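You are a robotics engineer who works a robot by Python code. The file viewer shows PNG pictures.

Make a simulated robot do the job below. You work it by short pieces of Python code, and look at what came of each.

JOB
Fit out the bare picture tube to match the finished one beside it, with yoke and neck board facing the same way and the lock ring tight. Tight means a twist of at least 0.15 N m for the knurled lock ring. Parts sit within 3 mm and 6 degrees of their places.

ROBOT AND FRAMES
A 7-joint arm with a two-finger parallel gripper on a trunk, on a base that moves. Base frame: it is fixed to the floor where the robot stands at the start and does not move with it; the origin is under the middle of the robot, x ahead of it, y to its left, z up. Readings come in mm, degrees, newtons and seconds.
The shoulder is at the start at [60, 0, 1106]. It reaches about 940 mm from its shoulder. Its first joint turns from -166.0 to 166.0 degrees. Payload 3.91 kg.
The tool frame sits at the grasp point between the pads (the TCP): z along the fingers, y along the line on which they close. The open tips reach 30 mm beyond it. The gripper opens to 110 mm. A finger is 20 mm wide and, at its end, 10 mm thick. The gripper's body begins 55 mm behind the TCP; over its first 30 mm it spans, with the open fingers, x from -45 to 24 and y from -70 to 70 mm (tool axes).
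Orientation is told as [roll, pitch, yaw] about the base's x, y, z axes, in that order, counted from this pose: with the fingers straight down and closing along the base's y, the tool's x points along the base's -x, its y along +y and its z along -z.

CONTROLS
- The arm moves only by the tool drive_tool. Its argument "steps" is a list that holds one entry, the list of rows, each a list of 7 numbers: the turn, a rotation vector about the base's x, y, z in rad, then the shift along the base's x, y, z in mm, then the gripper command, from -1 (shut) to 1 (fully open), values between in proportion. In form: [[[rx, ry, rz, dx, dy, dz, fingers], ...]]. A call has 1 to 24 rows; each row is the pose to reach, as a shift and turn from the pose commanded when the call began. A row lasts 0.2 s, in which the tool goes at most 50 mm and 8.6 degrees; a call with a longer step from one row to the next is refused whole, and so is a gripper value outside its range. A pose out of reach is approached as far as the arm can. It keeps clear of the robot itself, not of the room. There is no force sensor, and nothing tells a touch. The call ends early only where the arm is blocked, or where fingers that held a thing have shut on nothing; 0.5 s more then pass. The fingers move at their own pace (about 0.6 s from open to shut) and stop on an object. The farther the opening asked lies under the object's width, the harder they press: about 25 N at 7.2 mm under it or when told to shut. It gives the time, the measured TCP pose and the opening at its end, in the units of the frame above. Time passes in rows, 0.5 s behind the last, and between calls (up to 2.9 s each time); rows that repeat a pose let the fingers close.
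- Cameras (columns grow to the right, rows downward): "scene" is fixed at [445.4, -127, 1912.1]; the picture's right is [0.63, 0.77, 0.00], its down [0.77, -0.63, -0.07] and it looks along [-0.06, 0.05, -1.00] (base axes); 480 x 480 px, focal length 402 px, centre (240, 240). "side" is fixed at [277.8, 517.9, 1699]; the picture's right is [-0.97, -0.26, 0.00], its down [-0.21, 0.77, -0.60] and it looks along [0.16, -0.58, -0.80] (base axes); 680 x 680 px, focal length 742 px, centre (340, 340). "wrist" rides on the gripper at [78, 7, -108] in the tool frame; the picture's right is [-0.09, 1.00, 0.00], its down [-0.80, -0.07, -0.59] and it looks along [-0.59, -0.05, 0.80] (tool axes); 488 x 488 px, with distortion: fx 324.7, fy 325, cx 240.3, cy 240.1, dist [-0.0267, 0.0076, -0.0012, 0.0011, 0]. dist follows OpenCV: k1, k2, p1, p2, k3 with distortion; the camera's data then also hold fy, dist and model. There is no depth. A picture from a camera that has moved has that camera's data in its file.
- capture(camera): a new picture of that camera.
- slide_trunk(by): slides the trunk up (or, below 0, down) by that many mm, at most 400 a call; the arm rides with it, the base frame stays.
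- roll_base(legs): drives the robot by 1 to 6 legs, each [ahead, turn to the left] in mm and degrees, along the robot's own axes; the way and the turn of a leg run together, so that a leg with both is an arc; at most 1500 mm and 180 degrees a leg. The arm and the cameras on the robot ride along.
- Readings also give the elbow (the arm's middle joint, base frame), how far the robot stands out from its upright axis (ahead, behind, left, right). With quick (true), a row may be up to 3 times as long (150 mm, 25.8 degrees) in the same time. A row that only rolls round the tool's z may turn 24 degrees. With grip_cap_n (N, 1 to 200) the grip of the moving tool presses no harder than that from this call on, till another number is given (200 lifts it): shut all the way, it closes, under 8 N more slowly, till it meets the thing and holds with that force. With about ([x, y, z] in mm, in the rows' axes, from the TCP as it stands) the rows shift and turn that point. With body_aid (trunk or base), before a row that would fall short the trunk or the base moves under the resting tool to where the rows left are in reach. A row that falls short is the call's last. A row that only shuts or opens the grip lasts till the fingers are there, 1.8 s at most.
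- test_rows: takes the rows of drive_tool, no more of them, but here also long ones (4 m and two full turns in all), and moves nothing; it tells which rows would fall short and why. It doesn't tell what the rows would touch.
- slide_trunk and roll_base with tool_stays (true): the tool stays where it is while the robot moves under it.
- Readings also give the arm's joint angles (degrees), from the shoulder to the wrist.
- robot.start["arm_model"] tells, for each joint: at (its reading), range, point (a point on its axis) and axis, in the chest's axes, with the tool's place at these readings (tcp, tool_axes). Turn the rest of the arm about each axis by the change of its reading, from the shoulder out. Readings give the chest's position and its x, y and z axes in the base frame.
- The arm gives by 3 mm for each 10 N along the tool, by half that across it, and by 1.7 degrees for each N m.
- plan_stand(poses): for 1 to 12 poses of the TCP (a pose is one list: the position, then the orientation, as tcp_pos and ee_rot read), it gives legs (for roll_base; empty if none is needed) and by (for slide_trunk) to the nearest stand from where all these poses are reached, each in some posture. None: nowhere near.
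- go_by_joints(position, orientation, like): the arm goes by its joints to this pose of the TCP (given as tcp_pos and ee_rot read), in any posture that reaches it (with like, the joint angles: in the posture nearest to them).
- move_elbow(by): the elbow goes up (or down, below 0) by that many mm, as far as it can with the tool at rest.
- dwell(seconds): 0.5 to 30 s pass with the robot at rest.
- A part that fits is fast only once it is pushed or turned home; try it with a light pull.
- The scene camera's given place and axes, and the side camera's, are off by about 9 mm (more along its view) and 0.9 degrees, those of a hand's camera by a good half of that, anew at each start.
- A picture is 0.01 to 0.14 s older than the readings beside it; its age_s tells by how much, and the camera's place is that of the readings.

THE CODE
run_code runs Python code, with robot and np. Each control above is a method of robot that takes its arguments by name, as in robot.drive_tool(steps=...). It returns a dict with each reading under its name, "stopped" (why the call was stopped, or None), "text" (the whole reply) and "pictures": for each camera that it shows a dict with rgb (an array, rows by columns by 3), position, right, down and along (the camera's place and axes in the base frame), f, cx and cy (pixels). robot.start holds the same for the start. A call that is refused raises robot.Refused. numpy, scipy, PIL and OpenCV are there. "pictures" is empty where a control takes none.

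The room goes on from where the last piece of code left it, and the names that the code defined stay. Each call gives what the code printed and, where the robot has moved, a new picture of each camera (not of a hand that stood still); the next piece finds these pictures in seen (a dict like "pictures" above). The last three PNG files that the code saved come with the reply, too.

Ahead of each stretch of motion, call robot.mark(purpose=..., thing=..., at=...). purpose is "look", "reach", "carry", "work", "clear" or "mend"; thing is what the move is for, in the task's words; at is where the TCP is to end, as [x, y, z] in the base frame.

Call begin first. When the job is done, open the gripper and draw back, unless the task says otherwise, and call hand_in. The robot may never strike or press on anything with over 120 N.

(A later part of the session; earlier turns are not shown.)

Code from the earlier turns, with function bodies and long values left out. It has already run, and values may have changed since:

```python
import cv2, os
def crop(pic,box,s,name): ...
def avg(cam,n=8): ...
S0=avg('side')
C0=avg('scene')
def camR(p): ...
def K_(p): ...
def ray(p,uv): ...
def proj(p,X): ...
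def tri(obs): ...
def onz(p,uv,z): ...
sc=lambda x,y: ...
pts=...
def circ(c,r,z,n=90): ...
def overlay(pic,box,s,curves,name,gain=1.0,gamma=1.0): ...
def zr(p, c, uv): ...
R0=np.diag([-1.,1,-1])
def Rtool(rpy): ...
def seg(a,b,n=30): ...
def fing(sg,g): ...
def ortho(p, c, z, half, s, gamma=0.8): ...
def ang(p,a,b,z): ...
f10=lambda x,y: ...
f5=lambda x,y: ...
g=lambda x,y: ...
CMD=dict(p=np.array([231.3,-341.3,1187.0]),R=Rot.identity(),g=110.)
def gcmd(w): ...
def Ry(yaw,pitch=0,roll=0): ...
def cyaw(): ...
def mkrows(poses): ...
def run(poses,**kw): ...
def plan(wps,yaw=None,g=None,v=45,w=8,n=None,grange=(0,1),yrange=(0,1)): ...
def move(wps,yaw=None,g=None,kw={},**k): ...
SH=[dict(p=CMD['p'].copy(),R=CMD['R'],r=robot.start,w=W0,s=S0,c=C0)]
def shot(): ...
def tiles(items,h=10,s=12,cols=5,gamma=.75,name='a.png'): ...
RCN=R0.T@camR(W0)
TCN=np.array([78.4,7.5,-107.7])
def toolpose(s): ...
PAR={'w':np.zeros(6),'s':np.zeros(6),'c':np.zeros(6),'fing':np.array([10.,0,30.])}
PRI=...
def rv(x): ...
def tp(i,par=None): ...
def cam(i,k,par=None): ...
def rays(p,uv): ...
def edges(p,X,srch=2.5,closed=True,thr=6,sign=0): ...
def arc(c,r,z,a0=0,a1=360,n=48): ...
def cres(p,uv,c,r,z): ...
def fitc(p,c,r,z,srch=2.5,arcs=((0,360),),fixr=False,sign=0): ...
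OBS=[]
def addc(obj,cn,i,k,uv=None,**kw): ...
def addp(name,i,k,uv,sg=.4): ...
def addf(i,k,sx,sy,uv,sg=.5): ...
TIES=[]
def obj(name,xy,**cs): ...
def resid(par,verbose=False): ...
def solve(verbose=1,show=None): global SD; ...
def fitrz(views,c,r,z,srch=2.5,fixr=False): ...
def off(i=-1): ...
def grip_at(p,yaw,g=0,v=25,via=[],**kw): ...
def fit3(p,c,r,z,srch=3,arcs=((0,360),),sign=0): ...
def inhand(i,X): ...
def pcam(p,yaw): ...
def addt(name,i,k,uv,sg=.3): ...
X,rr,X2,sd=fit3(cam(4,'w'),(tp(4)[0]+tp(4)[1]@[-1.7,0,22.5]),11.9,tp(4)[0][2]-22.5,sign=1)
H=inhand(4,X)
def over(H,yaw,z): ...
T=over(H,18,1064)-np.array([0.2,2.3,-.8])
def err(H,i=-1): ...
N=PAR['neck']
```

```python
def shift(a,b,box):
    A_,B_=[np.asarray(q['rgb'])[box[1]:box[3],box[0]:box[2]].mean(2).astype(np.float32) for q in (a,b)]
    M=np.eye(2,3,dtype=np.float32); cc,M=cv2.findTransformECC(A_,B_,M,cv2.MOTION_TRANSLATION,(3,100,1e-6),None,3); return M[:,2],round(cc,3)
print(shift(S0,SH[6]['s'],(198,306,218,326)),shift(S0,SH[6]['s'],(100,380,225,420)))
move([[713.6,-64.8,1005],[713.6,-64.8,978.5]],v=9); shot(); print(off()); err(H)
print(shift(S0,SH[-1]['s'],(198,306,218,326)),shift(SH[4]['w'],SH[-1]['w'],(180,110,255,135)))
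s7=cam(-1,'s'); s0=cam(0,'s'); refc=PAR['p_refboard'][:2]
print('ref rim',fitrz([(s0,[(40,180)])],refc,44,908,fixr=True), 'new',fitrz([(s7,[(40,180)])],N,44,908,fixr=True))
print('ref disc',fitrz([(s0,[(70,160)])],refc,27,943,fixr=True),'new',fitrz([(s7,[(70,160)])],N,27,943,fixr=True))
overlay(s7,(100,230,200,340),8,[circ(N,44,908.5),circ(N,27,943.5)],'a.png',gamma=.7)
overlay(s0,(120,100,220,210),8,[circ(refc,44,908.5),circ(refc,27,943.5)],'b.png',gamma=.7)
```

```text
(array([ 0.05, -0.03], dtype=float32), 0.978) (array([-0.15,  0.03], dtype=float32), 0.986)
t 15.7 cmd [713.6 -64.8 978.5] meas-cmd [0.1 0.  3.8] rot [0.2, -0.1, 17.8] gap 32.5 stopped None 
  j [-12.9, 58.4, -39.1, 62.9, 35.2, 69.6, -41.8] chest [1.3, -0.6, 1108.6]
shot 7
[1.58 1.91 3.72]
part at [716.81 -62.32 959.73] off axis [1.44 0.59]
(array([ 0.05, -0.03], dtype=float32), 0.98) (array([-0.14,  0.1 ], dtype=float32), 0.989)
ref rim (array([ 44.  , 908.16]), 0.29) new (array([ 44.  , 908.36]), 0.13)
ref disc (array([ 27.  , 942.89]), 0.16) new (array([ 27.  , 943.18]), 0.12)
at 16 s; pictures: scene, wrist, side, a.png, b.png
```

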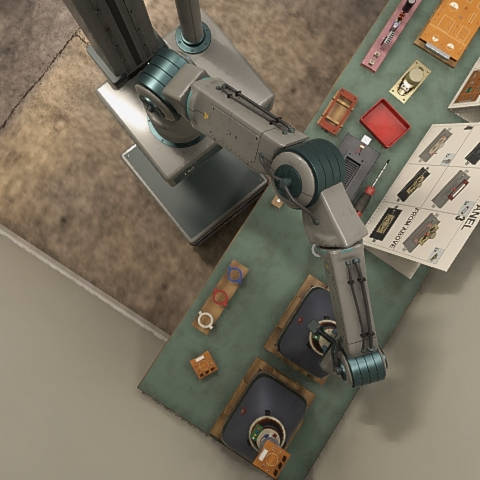

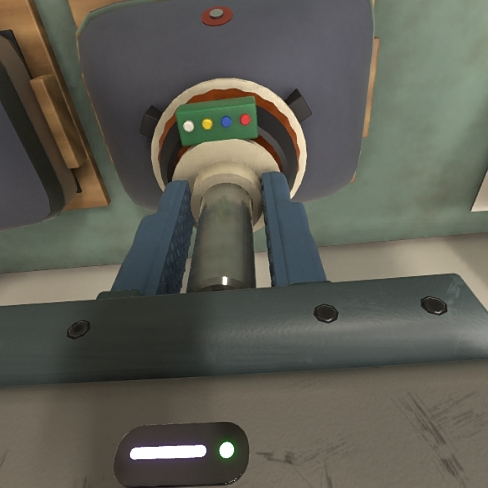

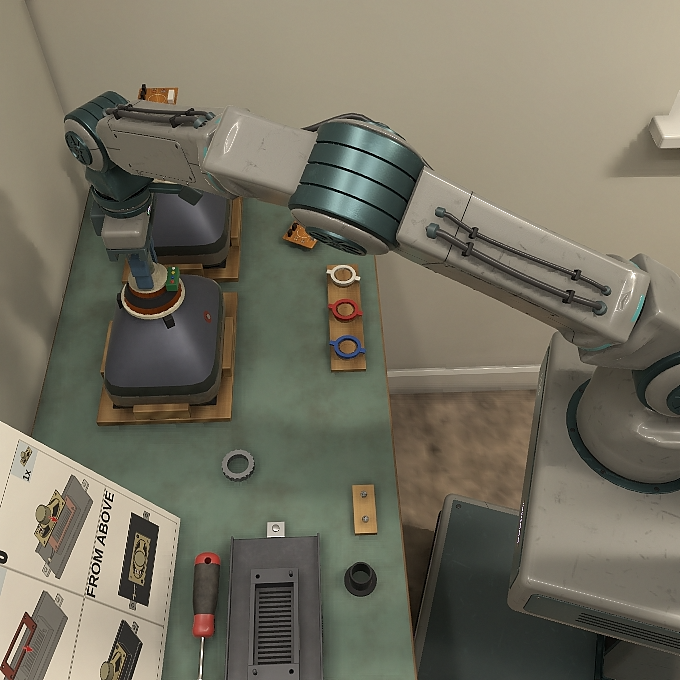

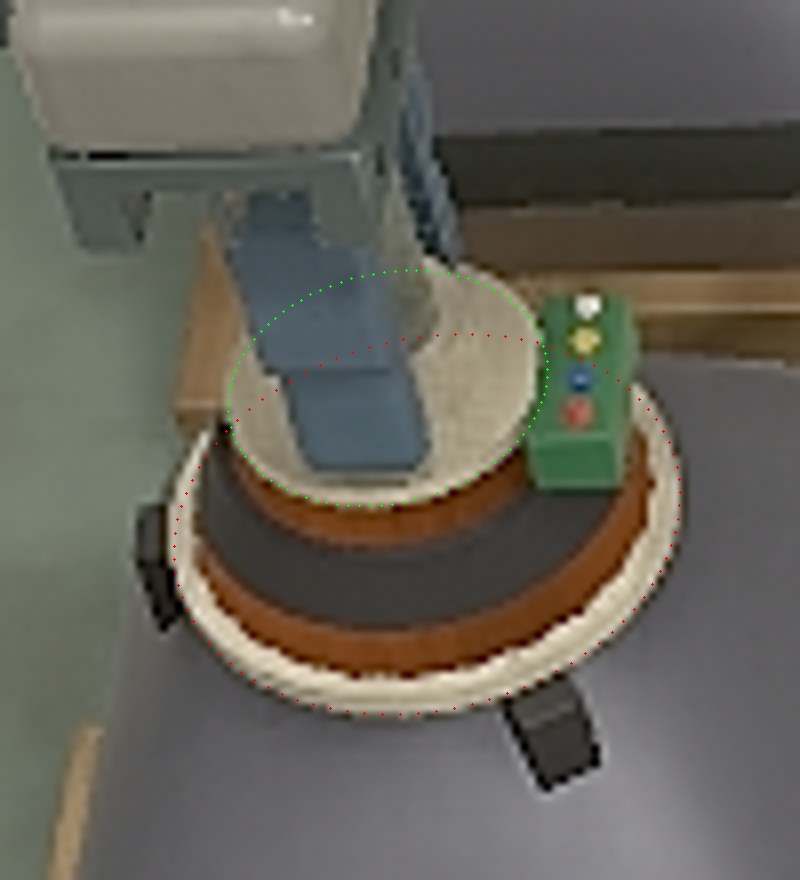

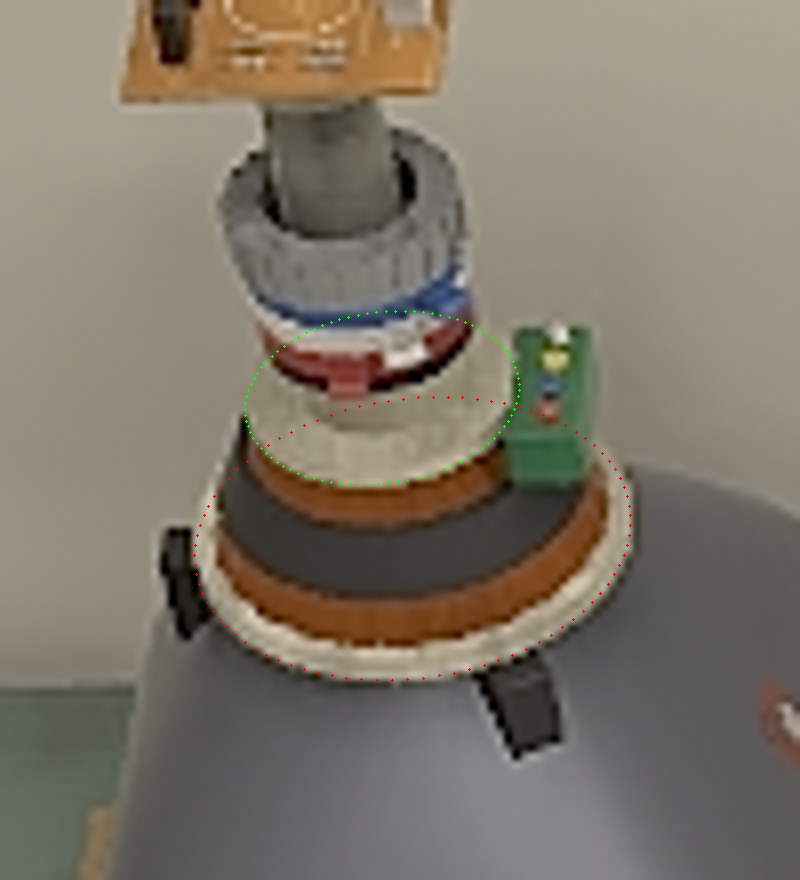

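```python
for nm,p,c,o,P_ in [('new',s7,N,(100,230),[(546,791),(602,760),(163,629)]),('ref',s0,refc,(120,100),[(518,760),(564,738),(186,638)])]:
    print(nm,[onz(p,(o[0]+a/8,o[1]+b/8),888)[:2]-c for a,b in P_])
print(onz(s0,pts['anode'][0],856)[:2]-N,onz(s0,pts['refanode'][0],856)[:2]-refc)
print(ang(s7,(100+588/8,230+305/8),(100+578/8,230+412/8),946),ang(s0,f10(598,667),f10(584,765),946))
print(onz(s7,(100+583/8,230+359/8),946)[:2]-N,onz(s0,f10(591,716),946)[:2]-refc)
for s in SH: print(np.array(s['r']['tcp_pos'])-s['p'],s['tp'][0]-s['p'], s['r']['chest position'],s['r']['chest axes'])
```

```text
new [array([-34.41,  36.67]), array([-41.05,  27.62]), array([45.84, 21.41])]
ref [array([-34.68,  36.38]), array([-41.08,  27.71]), array([45.42, 20.79])]
[-65.96 -22.06] [-65.75 -22.16]
(np.float64(109.4), np.float64(24.7)) (np.float64(107.4), np.float64(24.5))
[-30.83 -12.98] [-31.25 -13.5 ]
[-0.3 -0.4 -0.3] [-0.1  1.2  0.1] [0.8, -0.3, 1106.8] [[1.0, 0.0, 0.0], [0.0, 1.0, 0.0], [0.0, 0.0, 1.0]]
[-0.2  0.9 -1.1] [ 0.25  1.02 -1.3 ] [0.9, -0.2, 1106.8] [[1.0, 0.0, -0.0001], [0.0, 1.0, -0.0001], [0.0001, 0.0001, 1.0]]
[ 0.6  0.5 -0.8] [ 0.13  1.24 -0.88] [0.8, -0.2, 1106.3] [[1.0, 0.0, 0.0], [0.0, 1.0, -0.0001], [0.0, 0.0001, 1.0]]
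[-1.12  2.92 -1.02] [-1.83  2.57 -0.9 ] [0.8, -0.2, 1106.3] [[1.0, -0.0001, 0.0], [0.0001, 1.0, 0.0], [0.0, 0.0, 1.0]]
[ 0.3  1.9 -0.1] [ 0.67  3.02 -0.63] [1.1, -0.2, 1107.0] [[1.0, 0.0, -0.0003], [0.0, 1.0, -0.0001], [0.0003, 0.0001, 1.0]]
[ 0.64  2.08 -1.6 ] [ 0.28  1.84 -1.37] [1.7, -0.5, 1108.4] [[1.0, 0.0, -0.0002], [0.0, 1.0, -0.0002], [0.0002, 0.0002, 1.0]]
[ 0.84 -0.22 -1.  ] [0.22 0.3  0.63] [1.8, -0.7, 1108.4] [[1.0, 0.0, -0.0003], [0.0, 1.0, 0.0], [0.0003, 0.0, 1.0]]
[0.1 0.  3.8] [1.58 1.91 3.72] [1.3, -0.6, 1108.6] [[1.0, 0.0001, 0.0002], [-0.0001, 1.0, -0.0001], [-0.0002, 0.0001, 1.0]]
at 16 s; pictures: none, as the robot has not moved
```

```python
robot.mark(purpose='work',thing='yoke',at=[713.6,-64.8,986.5])
def dz(zs,g=None,xy=None):
    xy=CMD['p'][:2] if xy is None else xy
    return [(np.r_[xy,z],CMD['R'],CMD['g'] if g is None else g) for z in zs]
run(dz([976,976,981,986.5])); shot(); print(off())
print(shift(SH[7]['s'],SH[-1]['s'],(128,288,182,312)),shift(SH[7]['w'],SH[-1]['w'],(180,110,255,135)),shift(SH[7]['w'],SH[-1]['w'],(195,255,255,286)))
```

```text
t 17.0 cmd [713.6 -64.8 986.5] meas-cmd [ 1.1  0.8 -1.6] rot [0.1, 0.0, 17.8] gap 32.5 stopped None 
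  j [-13.5, 58.5, -40.7, 62.8, 36.3, 70.4, -42.3] chest [1.2, -0.1, 1104.3]
shot 8
[-0.95  1.75 -0.46]
(array([-0.25, -1.62], dtype=float32), 0.988) (array([-0.04, -0.07], dtype=float32), 0.997) (array([ 0.54, -7.44], dtype=float32), 0.955)
at 17 s; pictures: scene, wrist, side
```

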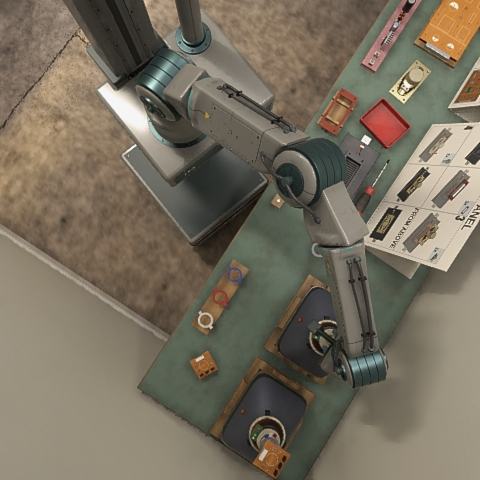

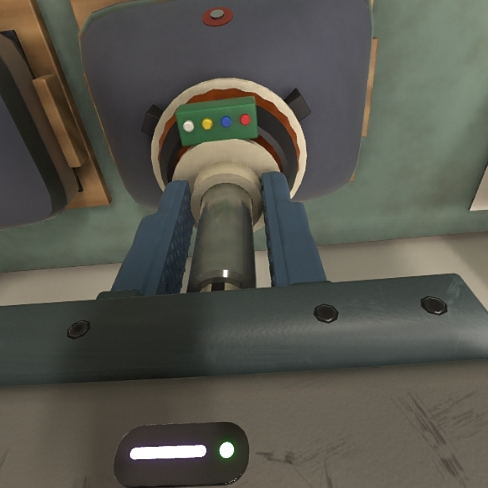

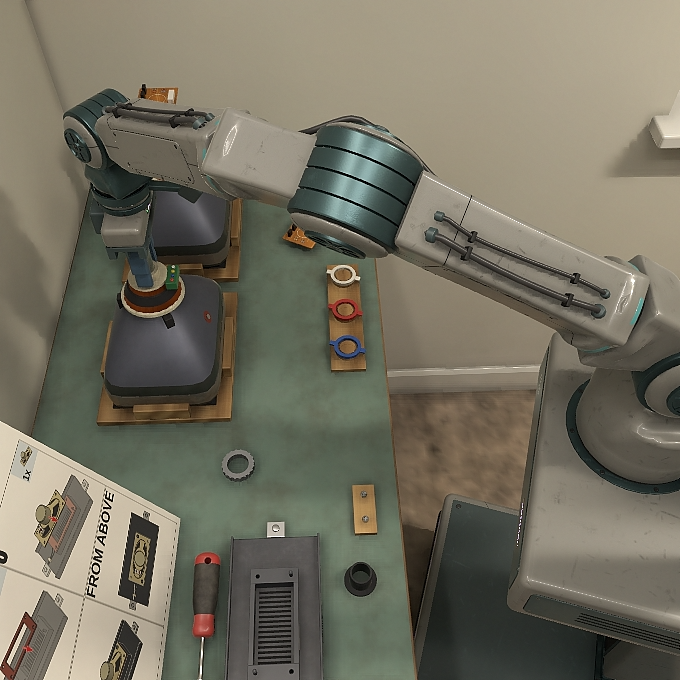

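```python
robot.mark(purpose='carry',thing='yoke',at=[713.6,-64.8,982])
run(dz([983,979.5])); shot(); print(shift(SH[7]['s'],SH[-1]['s'],(128,288,182,312)))
robot.mark(purpose='clear',thing='yoke',at=[700,-60,1090])
run(dz([982.5],g=56)+dz([995,1025,1060],g=56)+[(np.array([710,-63.5,1080]),CMD['R'],56),(np.array([700,-60,1090]),CMD['R'],56)]); shot()
print(shift(SH[7]['s'],SH[-1]['s'],(128,292,182,312)))
overlay(cam(-1,'w'),(140,60,320,240),5,[circ(N,7.5,1030),circ(N,16.44,958),circ(N,27,944.7),circ(N,43.8,911)],'a.png',gamma=.8)
```

```text
t 17.5 cmd [713.6 -64.8 979.5] meas-cmd [ 0.9 -0.1  2.5] rot [0.2, 0.0, 17.8] gap 32.5 stopped None 
  j [-13.4, 58.8, -40.4, 62.7, 36.4, 70.1, -42.3] chest [0.8, -0.3, 1104.6]
shot 9
(array([-0.12, -0.2 ], dtype=float32), 0.993)
t 19.2 cmd [ 700.  -60. 1090.] meas-cmd [-0.6 -1.5 -0.7] rot [0.2, -0.1, 17.8] gap 55.6 stopped None 
  j [-14.1, 50.2, -41.6, 60.5, 31.5, 79.4, -39.8] chest [1.3, -0.4, 1104.4]
shot 10
(array([-0.01, -0.12], dtype=float32), 0.996)
at 19 s; pictures: scene, wrist, side, a.png
```

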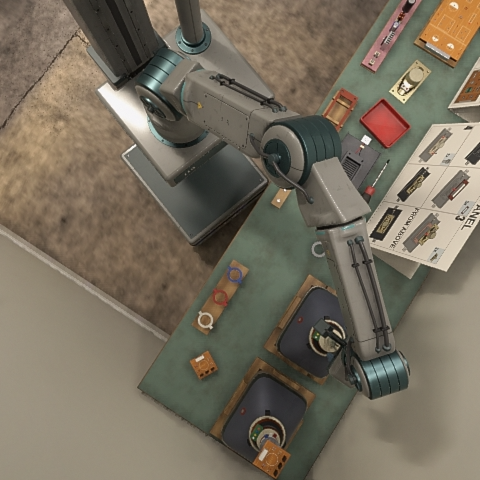

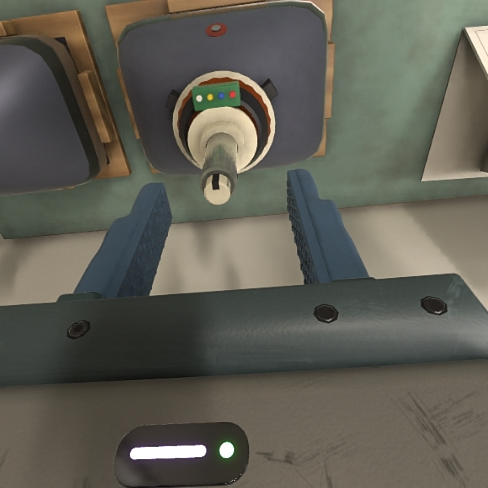

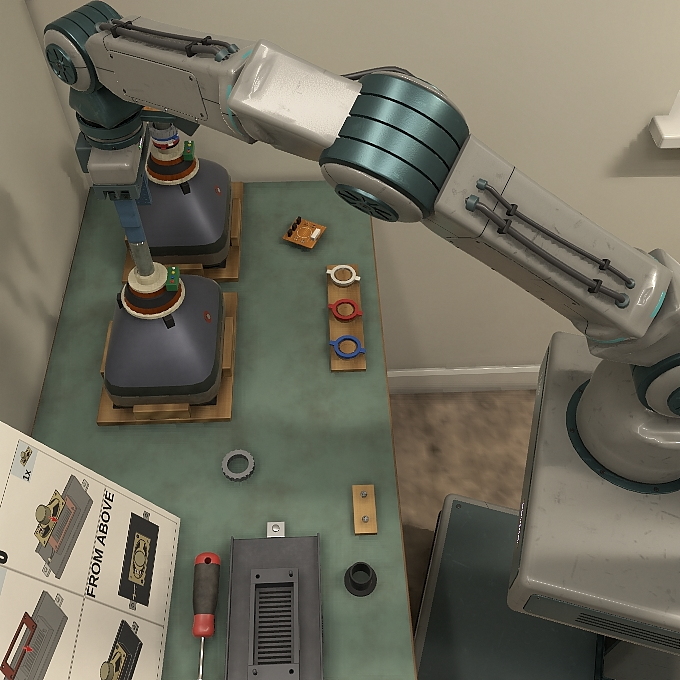

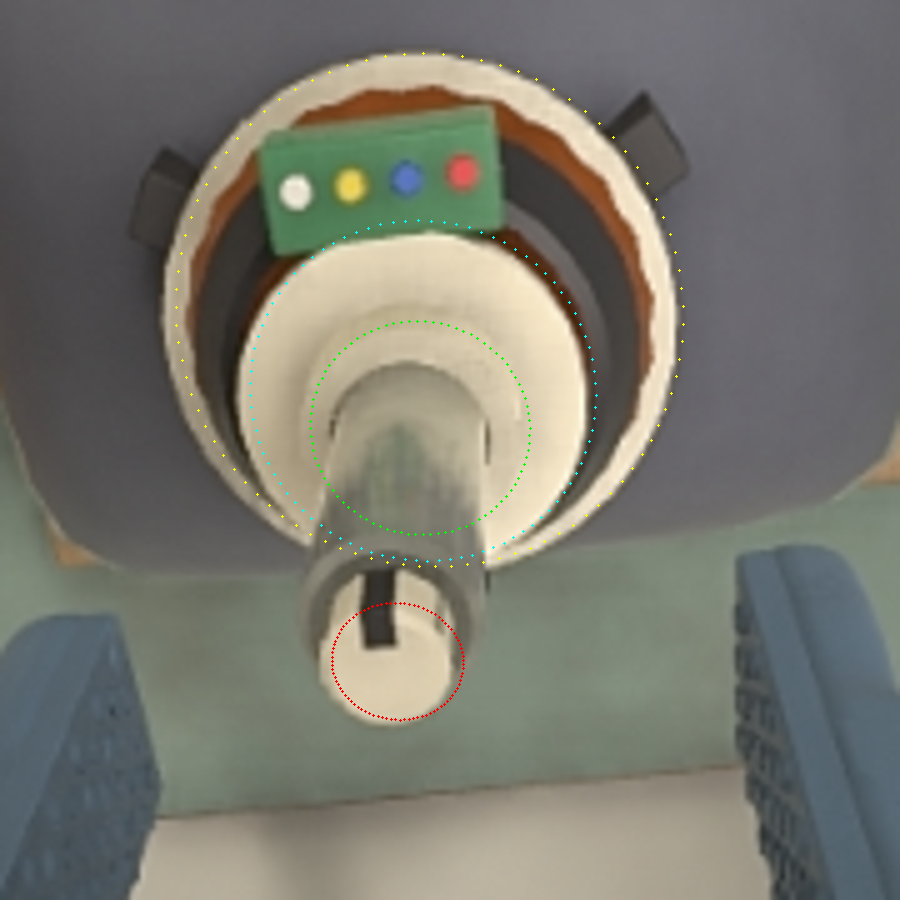

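```python
D=np.array([toolpose(s)[0]-s['r']['tcp_pos'] for s in SH]); print(D.mean(0),D.std(0))
DM=np.array([0,.6,.2])
def toolpose(s):
    R=camR(s['w'])@RCN.T; return ((np.array(s['w']['position'])-R@TCN-DM)+np.array(s['r']['tcp_pos']))/2,R
for s in SH: s['tp']=toolpose(s)
for k in PRI:
    if k.startswith('shot'): PRI[k]=(np.zeros(6),np.array([.5,.5,.5,.07,.07,.07]))
an=[(5,(222.3,11.5)),(6,(220.6,12.7)),(7,(216.6,13.7)),(10,(216.3,28.5))]
tiles([(SH[i]['w'],uv) for i,uv in an]+[(S0,pts['anode'][0]),(C0,pts['anode'][1]),(SH[10]['s'],(173.5,268.1)),(SH[10]['s'],(172.2,281.5))],h=10,s=12,cols=4)
overlay(cam(10,'w'),(190,160,250,215),14,[],'b.png',gamma=1.3)
```

```text
[-0.08  0.74  0.3 ] [0.87 0.67 0.59]
at 19 s; pictures: a.png, b.png
```

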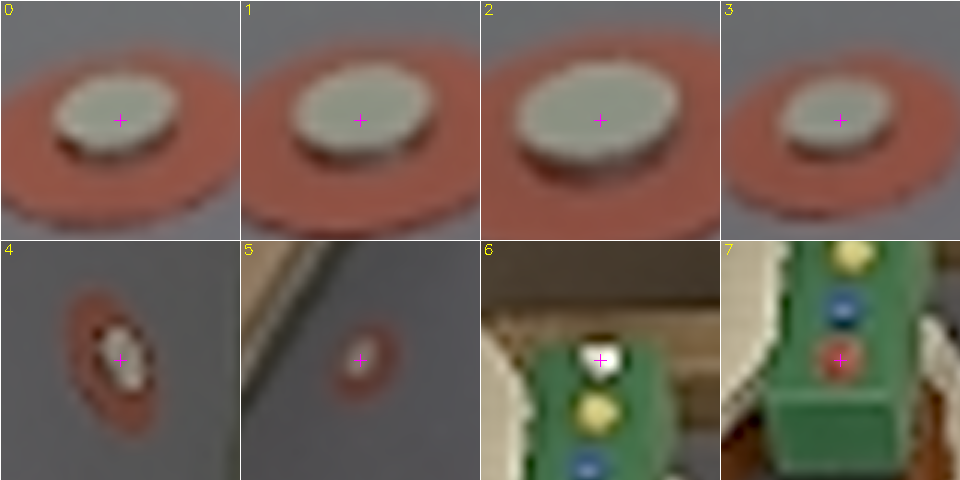

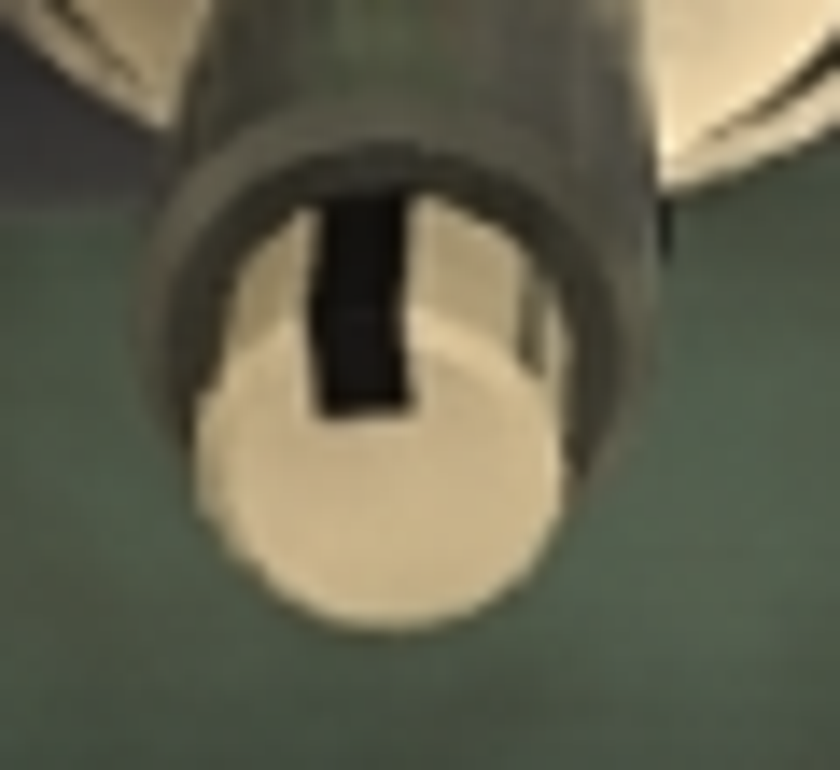

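```python
for (i,uv),d in zip(an,[(-5,-12),(2,-13),(-3,-10),(-5,-9)]): addp('p_anode',i,'w',(uv[0]+d[0]/12,uv[1]+d[1]/12),.25)
for j,o in enumerate(OBS):
    if o[0]=='p' and o[3]=='p_anode' and o[2]=='s': o[4][0]+=.4
for i,uv in [(10,(190+364/14,160+417/14)),(6,(170+442/8,150+713/8)),(5,(180+461/10,160+302/10)),(4,(215.4,253.6))]: addp('key',i,'w',uv,.3)
addc('neck','top',10,'w',(190+385/14,160+470/14),arcs=[(-40,100)],sign=-1,srch=1.5)
addc('neck','top',5,'w',arcs=[(-40,70)],srch=1.5)
obj('yk',N,rim=(43.8,912),disc=(27,945.5))
addc('yk','disc',10,'w',arcs=[(50,345)],srch=3,sign=-1); addc('yk','rim',10,'w',arcs=[(50,345)],srch=3,sign=-1)
addc('yk','rim',7,'w',arcs=[(90,300)],srch=3,sign=-1)
for n,a,b,c in [('ew',(140+296/5,60+191/5),(188.7,126.3),(173.5,268.0)),('er',(140+463/5,60+172/5),(245.3,119.9),(172.2,281.5))]:
    addp(n,10,'w',a,.3); addp(n,7,'w',b,.5); addp(n,10,'s',c,.3)
solve()
```

```text
neck top 10 w [716.   -64.53   7.13] 17 0.1
neck top 5 w [717.39 -63.64   6.27] 10 0.22
yk disc 10 w [716.41 -64.93  27.21] 30 0.19
yk rim 10 w [715.91 -65.04  44.25] 39 0.21
yk rim 7 w [715.44 -63.73  44.06] 21 0.28
('c', 0, 'c', 'yoke') bore [-0.43  0.11]
('c', 0, 'c', 'red') bore [-0.46  0.23]
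('c', 0, 'w', 'red') bore [0.33 0.16]
('c', 0, 'c', 'blue') bore [-0.41  0.26]
('p', 10, 'w', 'key')  [ 0.14 -0.38]
('c', 5, 'w', 'neck') top [0.18 0.49]
cost 77.88846788032113
w [-5.41  5.71  2.78 -0.13 -0.16  0.67] +- [0.42 0.24 0.74 0.08 0.09 0.07]
s [ 4.84  6.24  7.44 -0.15  0.22  0.46] +- [2.04 1.81 1.64 0.11 0.11 0.08]
c [ 1.3  -5.79  2.05  0.51 -0.11  0.14] +- [3.06 2.19 1.43 0.12 0.16 0.09]
fing [ 9.46  0.11 29.98] +- [0.13 0.24 0.4 ]
yoke [435.73  -1.21] +- [0.42 0.33]
yoke.bore [ 11.84 809.7 ] +- [0.11 0.87]
lock [548.66  88.48] +- [0.45 0.36]
lock.bore [ 15.13 768.22] +- [0.1  0.96]
white [ 498.86 -287.65] +- [0.66 0.44]
red [ 475.37 -216.33] +- [0.59 0.4 ]
blue [ 452.28 -144.89] +- [0.53 0.38]
white.bore [ 15.49 778.58] +- [0.17 0.95]
red.bore [ 15.49 778.56] +- [0.16 0.95]
blue.bore [ 15.48 778.57] +- [0.16 0.96]
shot0 [ 0.15  0.11 -0.01 -0.01 -0.02 -0.02] +- [0.44 0.45 0.46 0.05 0.06 0.05]
shot1 [-0.18 -0.77  0.48 -0.03 -0.   -0.05] +- [0.31 0.32 0.36 0.05 0.06 0.05]
shot2 [ 0.11  0.87 -0.09  0.02  0.01  0.02] +- [0.3  0.3  0.37 0.07 0.06 0.06]
p_board [ 592.15 -369.02  774.09] +- [1.02 0.86 1.58]
p_refboard [ 801.03 -325.47 1036.23] +- [1.07 1.19 1.64]
p_anode [649.15 -85.85 855.94] +- [0.46 0.3  1.31]
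p_refanode [ 734.59 -346.1   857.06] +- [1.13 1.41 2.08]
p_screw1 [366.65  87.12 772.07] +- [0.69 0.94 2.18]
p_screw2 [355.19 121.88 773.63] +- [0.68 0.91 2.2 ]
p_sleeve_top [341.98 198.46 785.79] +- [0.69 0.83 2.23]
dw [399.71   3.1  798.95] +- [0.46 0.4  0.98]
dr [410.32  24.53 798.31] +- [0.46 0.39 0.97]
gap0 [110.24] +- [0.29]
gap1 [87.7] +- [0.36]
gap2 [57.6] +- [0.37]
neck [715.86 -64.04] +- [0.49 0.22]
neck.top [   7.47 1029.84] +- [0.14 0.86]
tdw [ 32.5  -12.36  33.39] +- [0.39 0.21 0.92]
tdr [32.46 11.63 34.11] +- [0.38 0.16 0.9 ]
shot3 [ 0.23 -0.21 -0.12 -0.   -0.01 -0.02] +- [0.42 0.33 0.41 0.07 0.07 0.07]
shot4 [-0.25 -0.55 -0.2  -0.03  0.02  0.04] +- [0.33 0.26 0.33 0.05 0.06 0.06]
b1 [ 660.02 -210.12  768.72] +- [0.89 1.01 2.09]
b2 [585.12  21.42 768.21] +- [0.63 0.59 1.52]
b3 [ 670.03 -240.42  768.13] +- [0.93 1.1  2.18]
yk [716.82 -64.  ] +- [0.98 0.26]
yk.rim [ 44.75 908.83] +- [0.5  2.56]
yk.disc [ 27.31 944.24] +- [0.33 2.49]
shot5 [-0.06 -0.3  -0.17  0.03  0.   -0.01] +- [0.25 0.21 0.33 0.06 0.06 0.07]
shot6 [ 0.18  0.49  0.06 -0.04 -0.02  0.02] +- [0.25 0.22 0.33 0.06 0.06 0.07]
shot7 [-0.04 -0.45  0.01 -0.01  0.01 -0.01] +- [0.25 0.23 0.37 0.06 0.06 0.07]
shot10 [-0.14  0.61  0.04  0.03  0.01  0.01] +- [0.26 0.21 0.33 0.06 0.06 0.07]
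key [ 712.21  -65.23 1031.93] +- [0.83 0.22 1.4 ]
ew [687.1  -86.15 949.32] +- [0.49 0.28 1.13]
er [679.87 -63.38 948.35] +- [0.45 0.25 1.05]
at 19 s; pictures: none, as the robot has not moved
```

```python
TIES.append(lambda p:np.array([(p['yk.rim'][1]-(p['ew'][2]+p['er'][2])/2+35.8)/.5,(p['yk.disc'][1]-(p['ew'][2]+p['er'][2])/2+2.2)/.5]))
solve(show=['w','neck','yk','key']); N=PAR['neck']
print('chest corner',tri([(cam(0,'s'),(530,586)),(cam(0,'c'),(272,95))]),tri([(cam(0,'s'),(560,334)),(cam(0,'c'),(170,180))]))
ps,_=plan([[520,70,1040],[365,185,920],[342,198,862]],yaw=18,g=52)
print(robot.test_rows(steps=[mkrows(ps+[(np.array([342,198,798]),Ry(18),52)])])['text'])
```

```text
('c', 0, 'c', 'yoke') bore [-0.43  0.11]
('c', 0, 'c', 'red') bore [-0.46  0.23]
('c', 0, 'w', 'red') bore [0.33 0.16]
('c', 0, 'c', 'blue') bore [-0.41  0.25]
('c', 10, 'w', 'neck') top [-0.3   0.14]
('c', 5, 'w', 'neck') top [0.19 0.49]
cost 80.58576183958972
w [-5.38  5.72  2.77 -0.13 -0.17  0.67] +- [0.42 0.24 0.74 0.08 0.09 0.07]
neck [715.86 -64.04] +- [0.49 0.22]
neck.top [   7.46 1029.8 ] +- [0.14 0.85]
yk [715.67 -64.13] +- [0.49 0.24]
yk.rim [ 44.11 912.34] +- [0.21 1.06]
yk.disc [ 26.98 946.97] +- [0.21 1.03]
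key [ 712.12  -65.25 1032.03] +- [0.83 0.22 1.39]
chest corner (array([158.78, 215.4 , 930.19]), [0.6, 0.6]) (array([ 166.17, -120.67,  940.33]), [4.7, 4.7])
every row is in reach
at 19 s; pictures: scene, wrist, side
```

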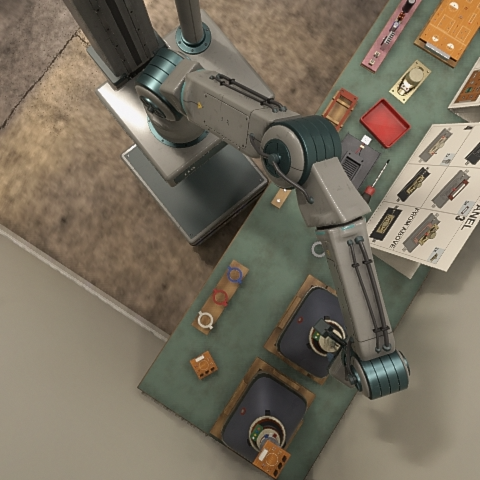

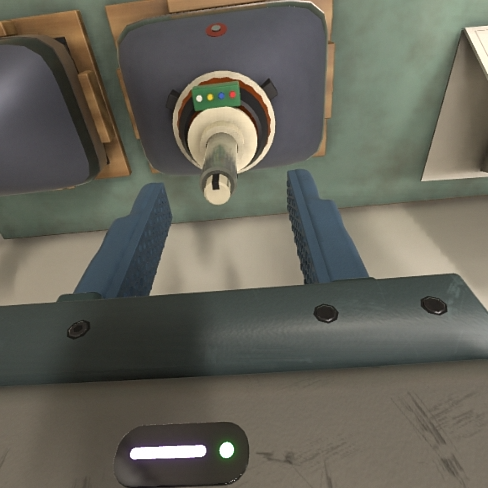

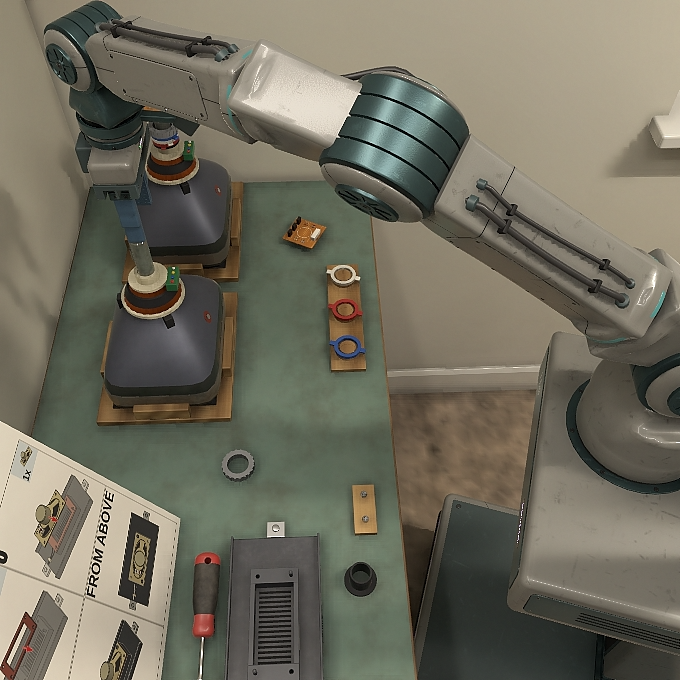

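```python
robot.mark(purpose='reach',thing='black ring sleeve',at=[342,198,800])
move([[520,70,1030],[365,182,905],[342,197.5,845]],yaw=18,g=52); shot(); print(off())
SL=PAR['p_sleeve_top']
overlay(cam(-1,'w'),(160,100,310,230),7,[circ(SL,14,SL[2]),circ(SL,21,762)],'a.png',gamma=.55)
```

```text
t 22.7 cmd [342.  197.5 845. ] meas-cmd [ 0.3  0.8 -1. ] rot [-0.3, 0.2, 17.9] gap 52.6 stopped None 
  j [-53.1, 38.4, -19.9, 134.9, 55.1, 14.8, -34.8] chest [0.2, 0.3, 1107.6]
shot 11
[ 0.67  1.66 -1.28]
at 23 s; pictures: scene, wrist, side, a.png
```

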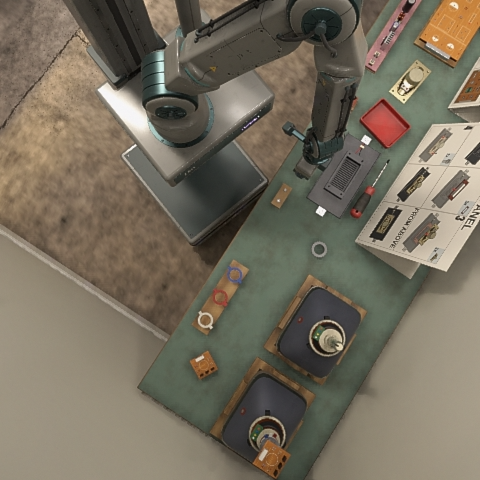

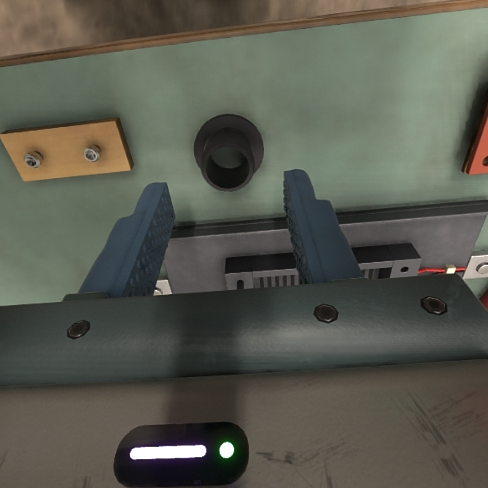

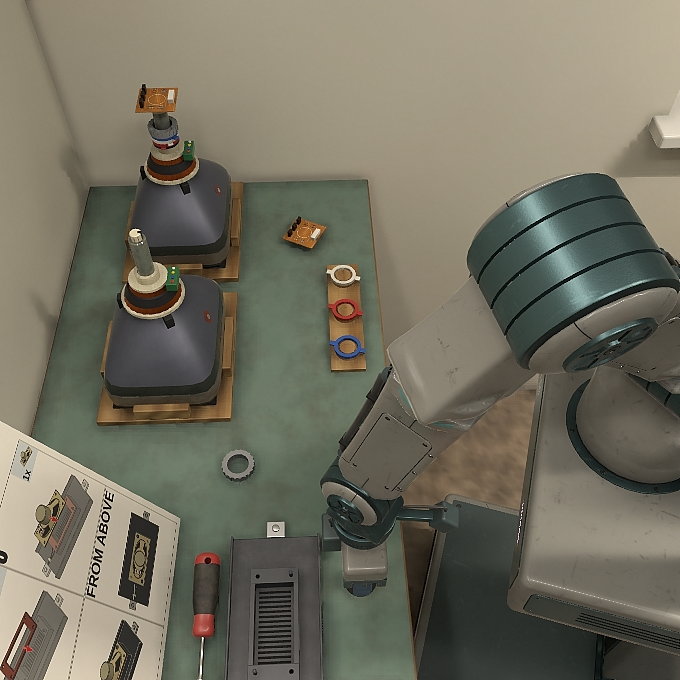

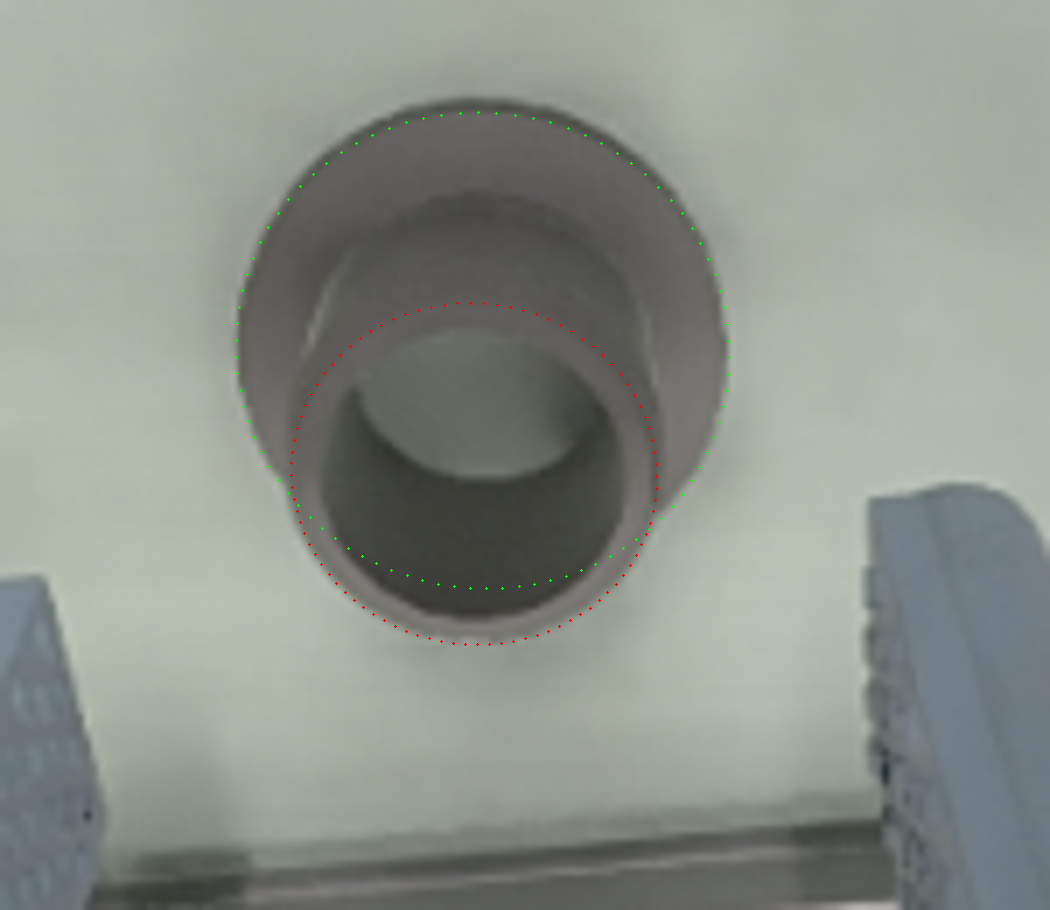

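```python
w=cam(11,'w')
print(fitc(w,SL,11.7,785.8,arcs=[(-60,100)],sign=1)[::2],fitc(w,SL,14.2,785.8,arcs=[(-50,90)],sign=1)[::2],fitrz([(w,[(130,270)])],SL[:2],21,758,fixr=True),fitrz([(w,[(-20,55)])],SL[:2],11.7,758,fixr=True))
grip_at(np.r_[SL[:2],798]-off(),18); shot(); print(off())
overlay(cam(-1,'w'),(150,130,300,270),7,[circ(SL,14.2,SL[2]),circ(SL,11.7,SL[2]),circ(SL,21,758)],'a.png',gamma=.55)
```

```text
(array([341.94, 198.31,  11.79]), np.float64(0.15851582757996785)) (array([341.33, 198.27,  14.44]), np.float64(0.1411510761599105)) (array([ 21.  , 757.98]), 0.09) (array([ 11.7 , 758.97]), 0.05)
t 24.5 cmd [341.3  196.8  799.28] meas-cmd [-0.8   0.7  -2.18] rot [0.0, -0.3, 18.0] gap 28.1 stopped None 
  j [-39.9, 44.6, -4.9, 133.6, 61.3, 3.8, -42.8] chest [0.1, 0.5, 1107.6]
shot 12
[-0.21  1.58 -1.51]
at 25 s; pictures: scene, wrist, side, a.png
```

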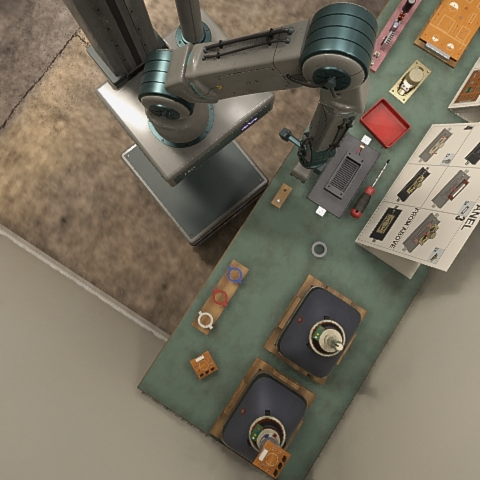

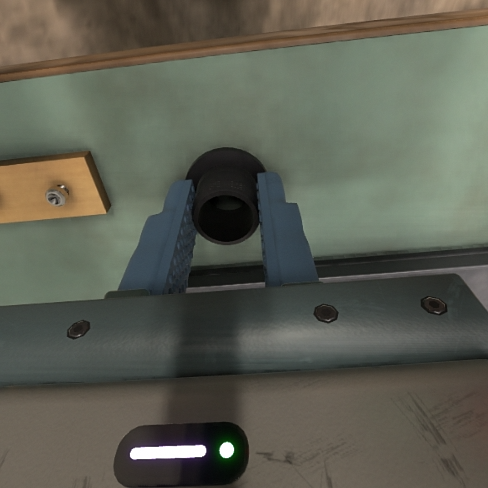

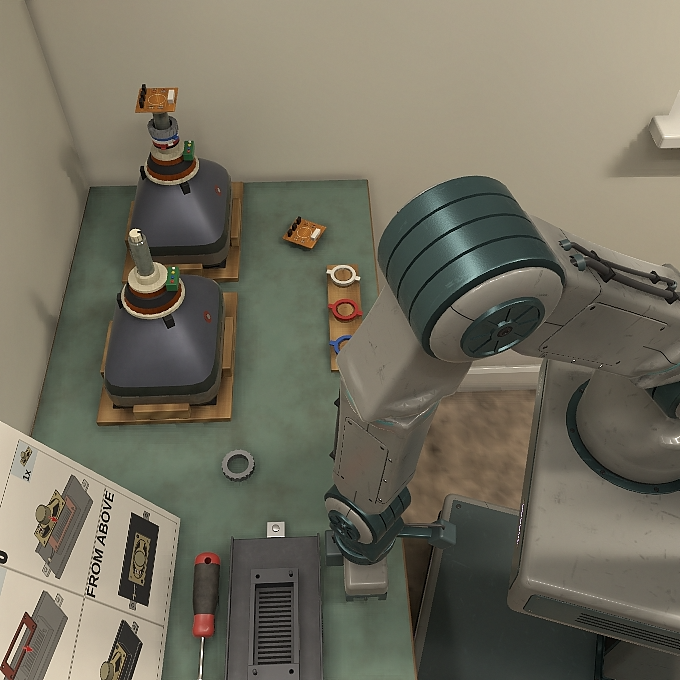

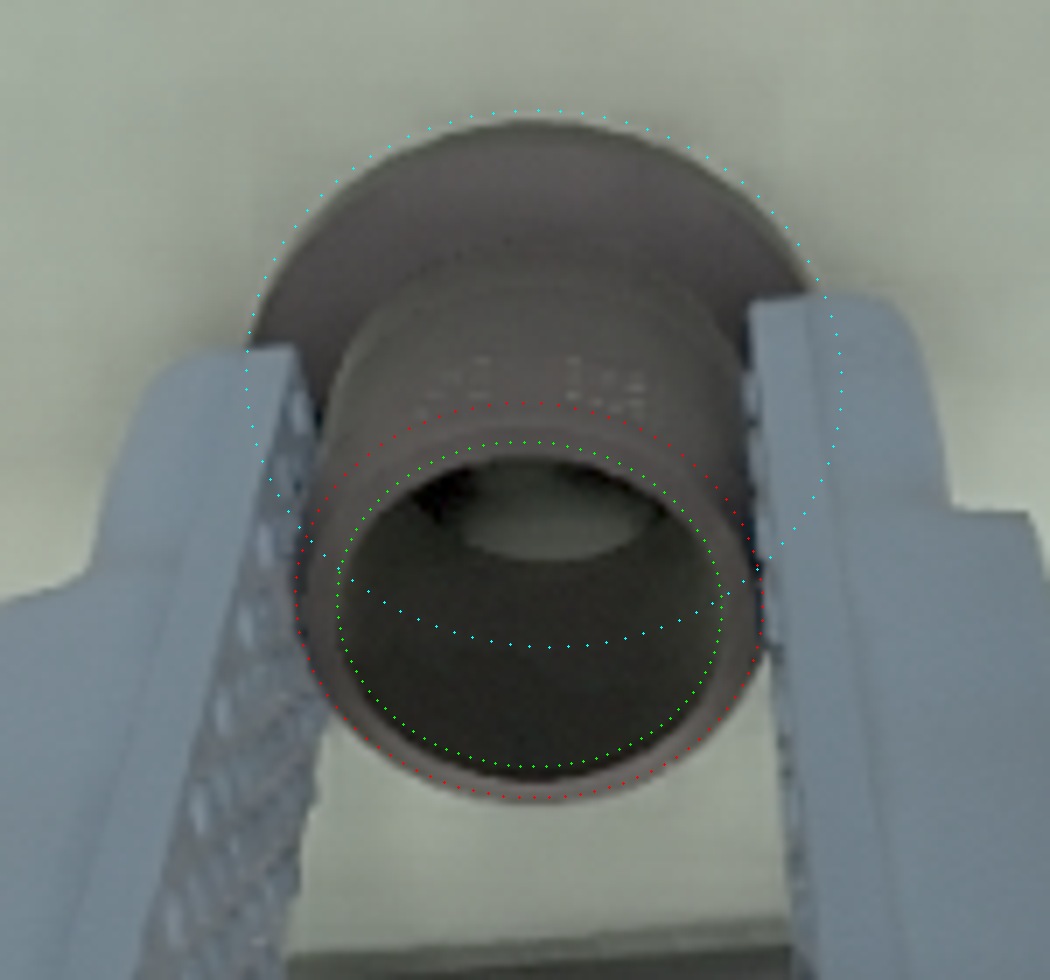

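```python
w=cam(12,'w')
X,rr,X2,sd=fit3(w,SL,11.7,785.8,sign=1,srch=4); Ht=inhand(12,X); print(Ht,rr,sd)
X,rr,X2,sd=fit3(w,SL,21,758,sign=1,srch=4,arcs=[(135,265)]); Hb=inhand(12,X); print(Hb,rr,sd)
H=np.r_[Ht[:2],39.8]
T=over(H,18,1027+39.8)-np.array([0.4,0,-1.2])
robot.mark(purpose='carry',thing='black ring sleeve',at=over(H,18,999.5).tolist())
move([[350,190,880],[480,90,1060],T+[-45,28,48],T+[0,0,25],T],yaw=18,v=45); shot(); print(off()); err(H)
overlay(cam(-1,'w'),(140,10,320,270),4,[circ(N,7.5,1030),circ(PAR['yk'],*PAR['yk.rim']),np.array([PAR['ew'],PAR['er'],PAR['p_anode']])],'a.png',gamma=.6)
overlay(cam(-1,'s'),(100,200,200,330),8,[circ(N,21,tp(-1)[0][2]-39.8),circ(N,11.25,1016)],'b.png',gamma=.6)
```

```text
[-1.9  -0.21 11.97] 11.828580410701305 0.16243956263828013
[-1.28 -0.08 39.77] 20.816752388097274 0.15781406559978214
t 28.6 cmd [ 713.59  -64.43 1068.  ] meas-cmd [-0.09  1.43 -0.3 ] rot [0.0, -0.2, 18.0] gap 28.1 stopped None 
  j [-13.5, 54.4, -43.6, 57.1, 34.8, 79.6, -40.5] chest [-0.7, -0.2, 1106.1]
shot 13
[ 0.42  1.23 -0.27]
part at [ 716.01  -62.8  1027.93] off axis [0.15 1.24]
at 29 s; pictures: scene, wrist, side, a.png, b.png
```

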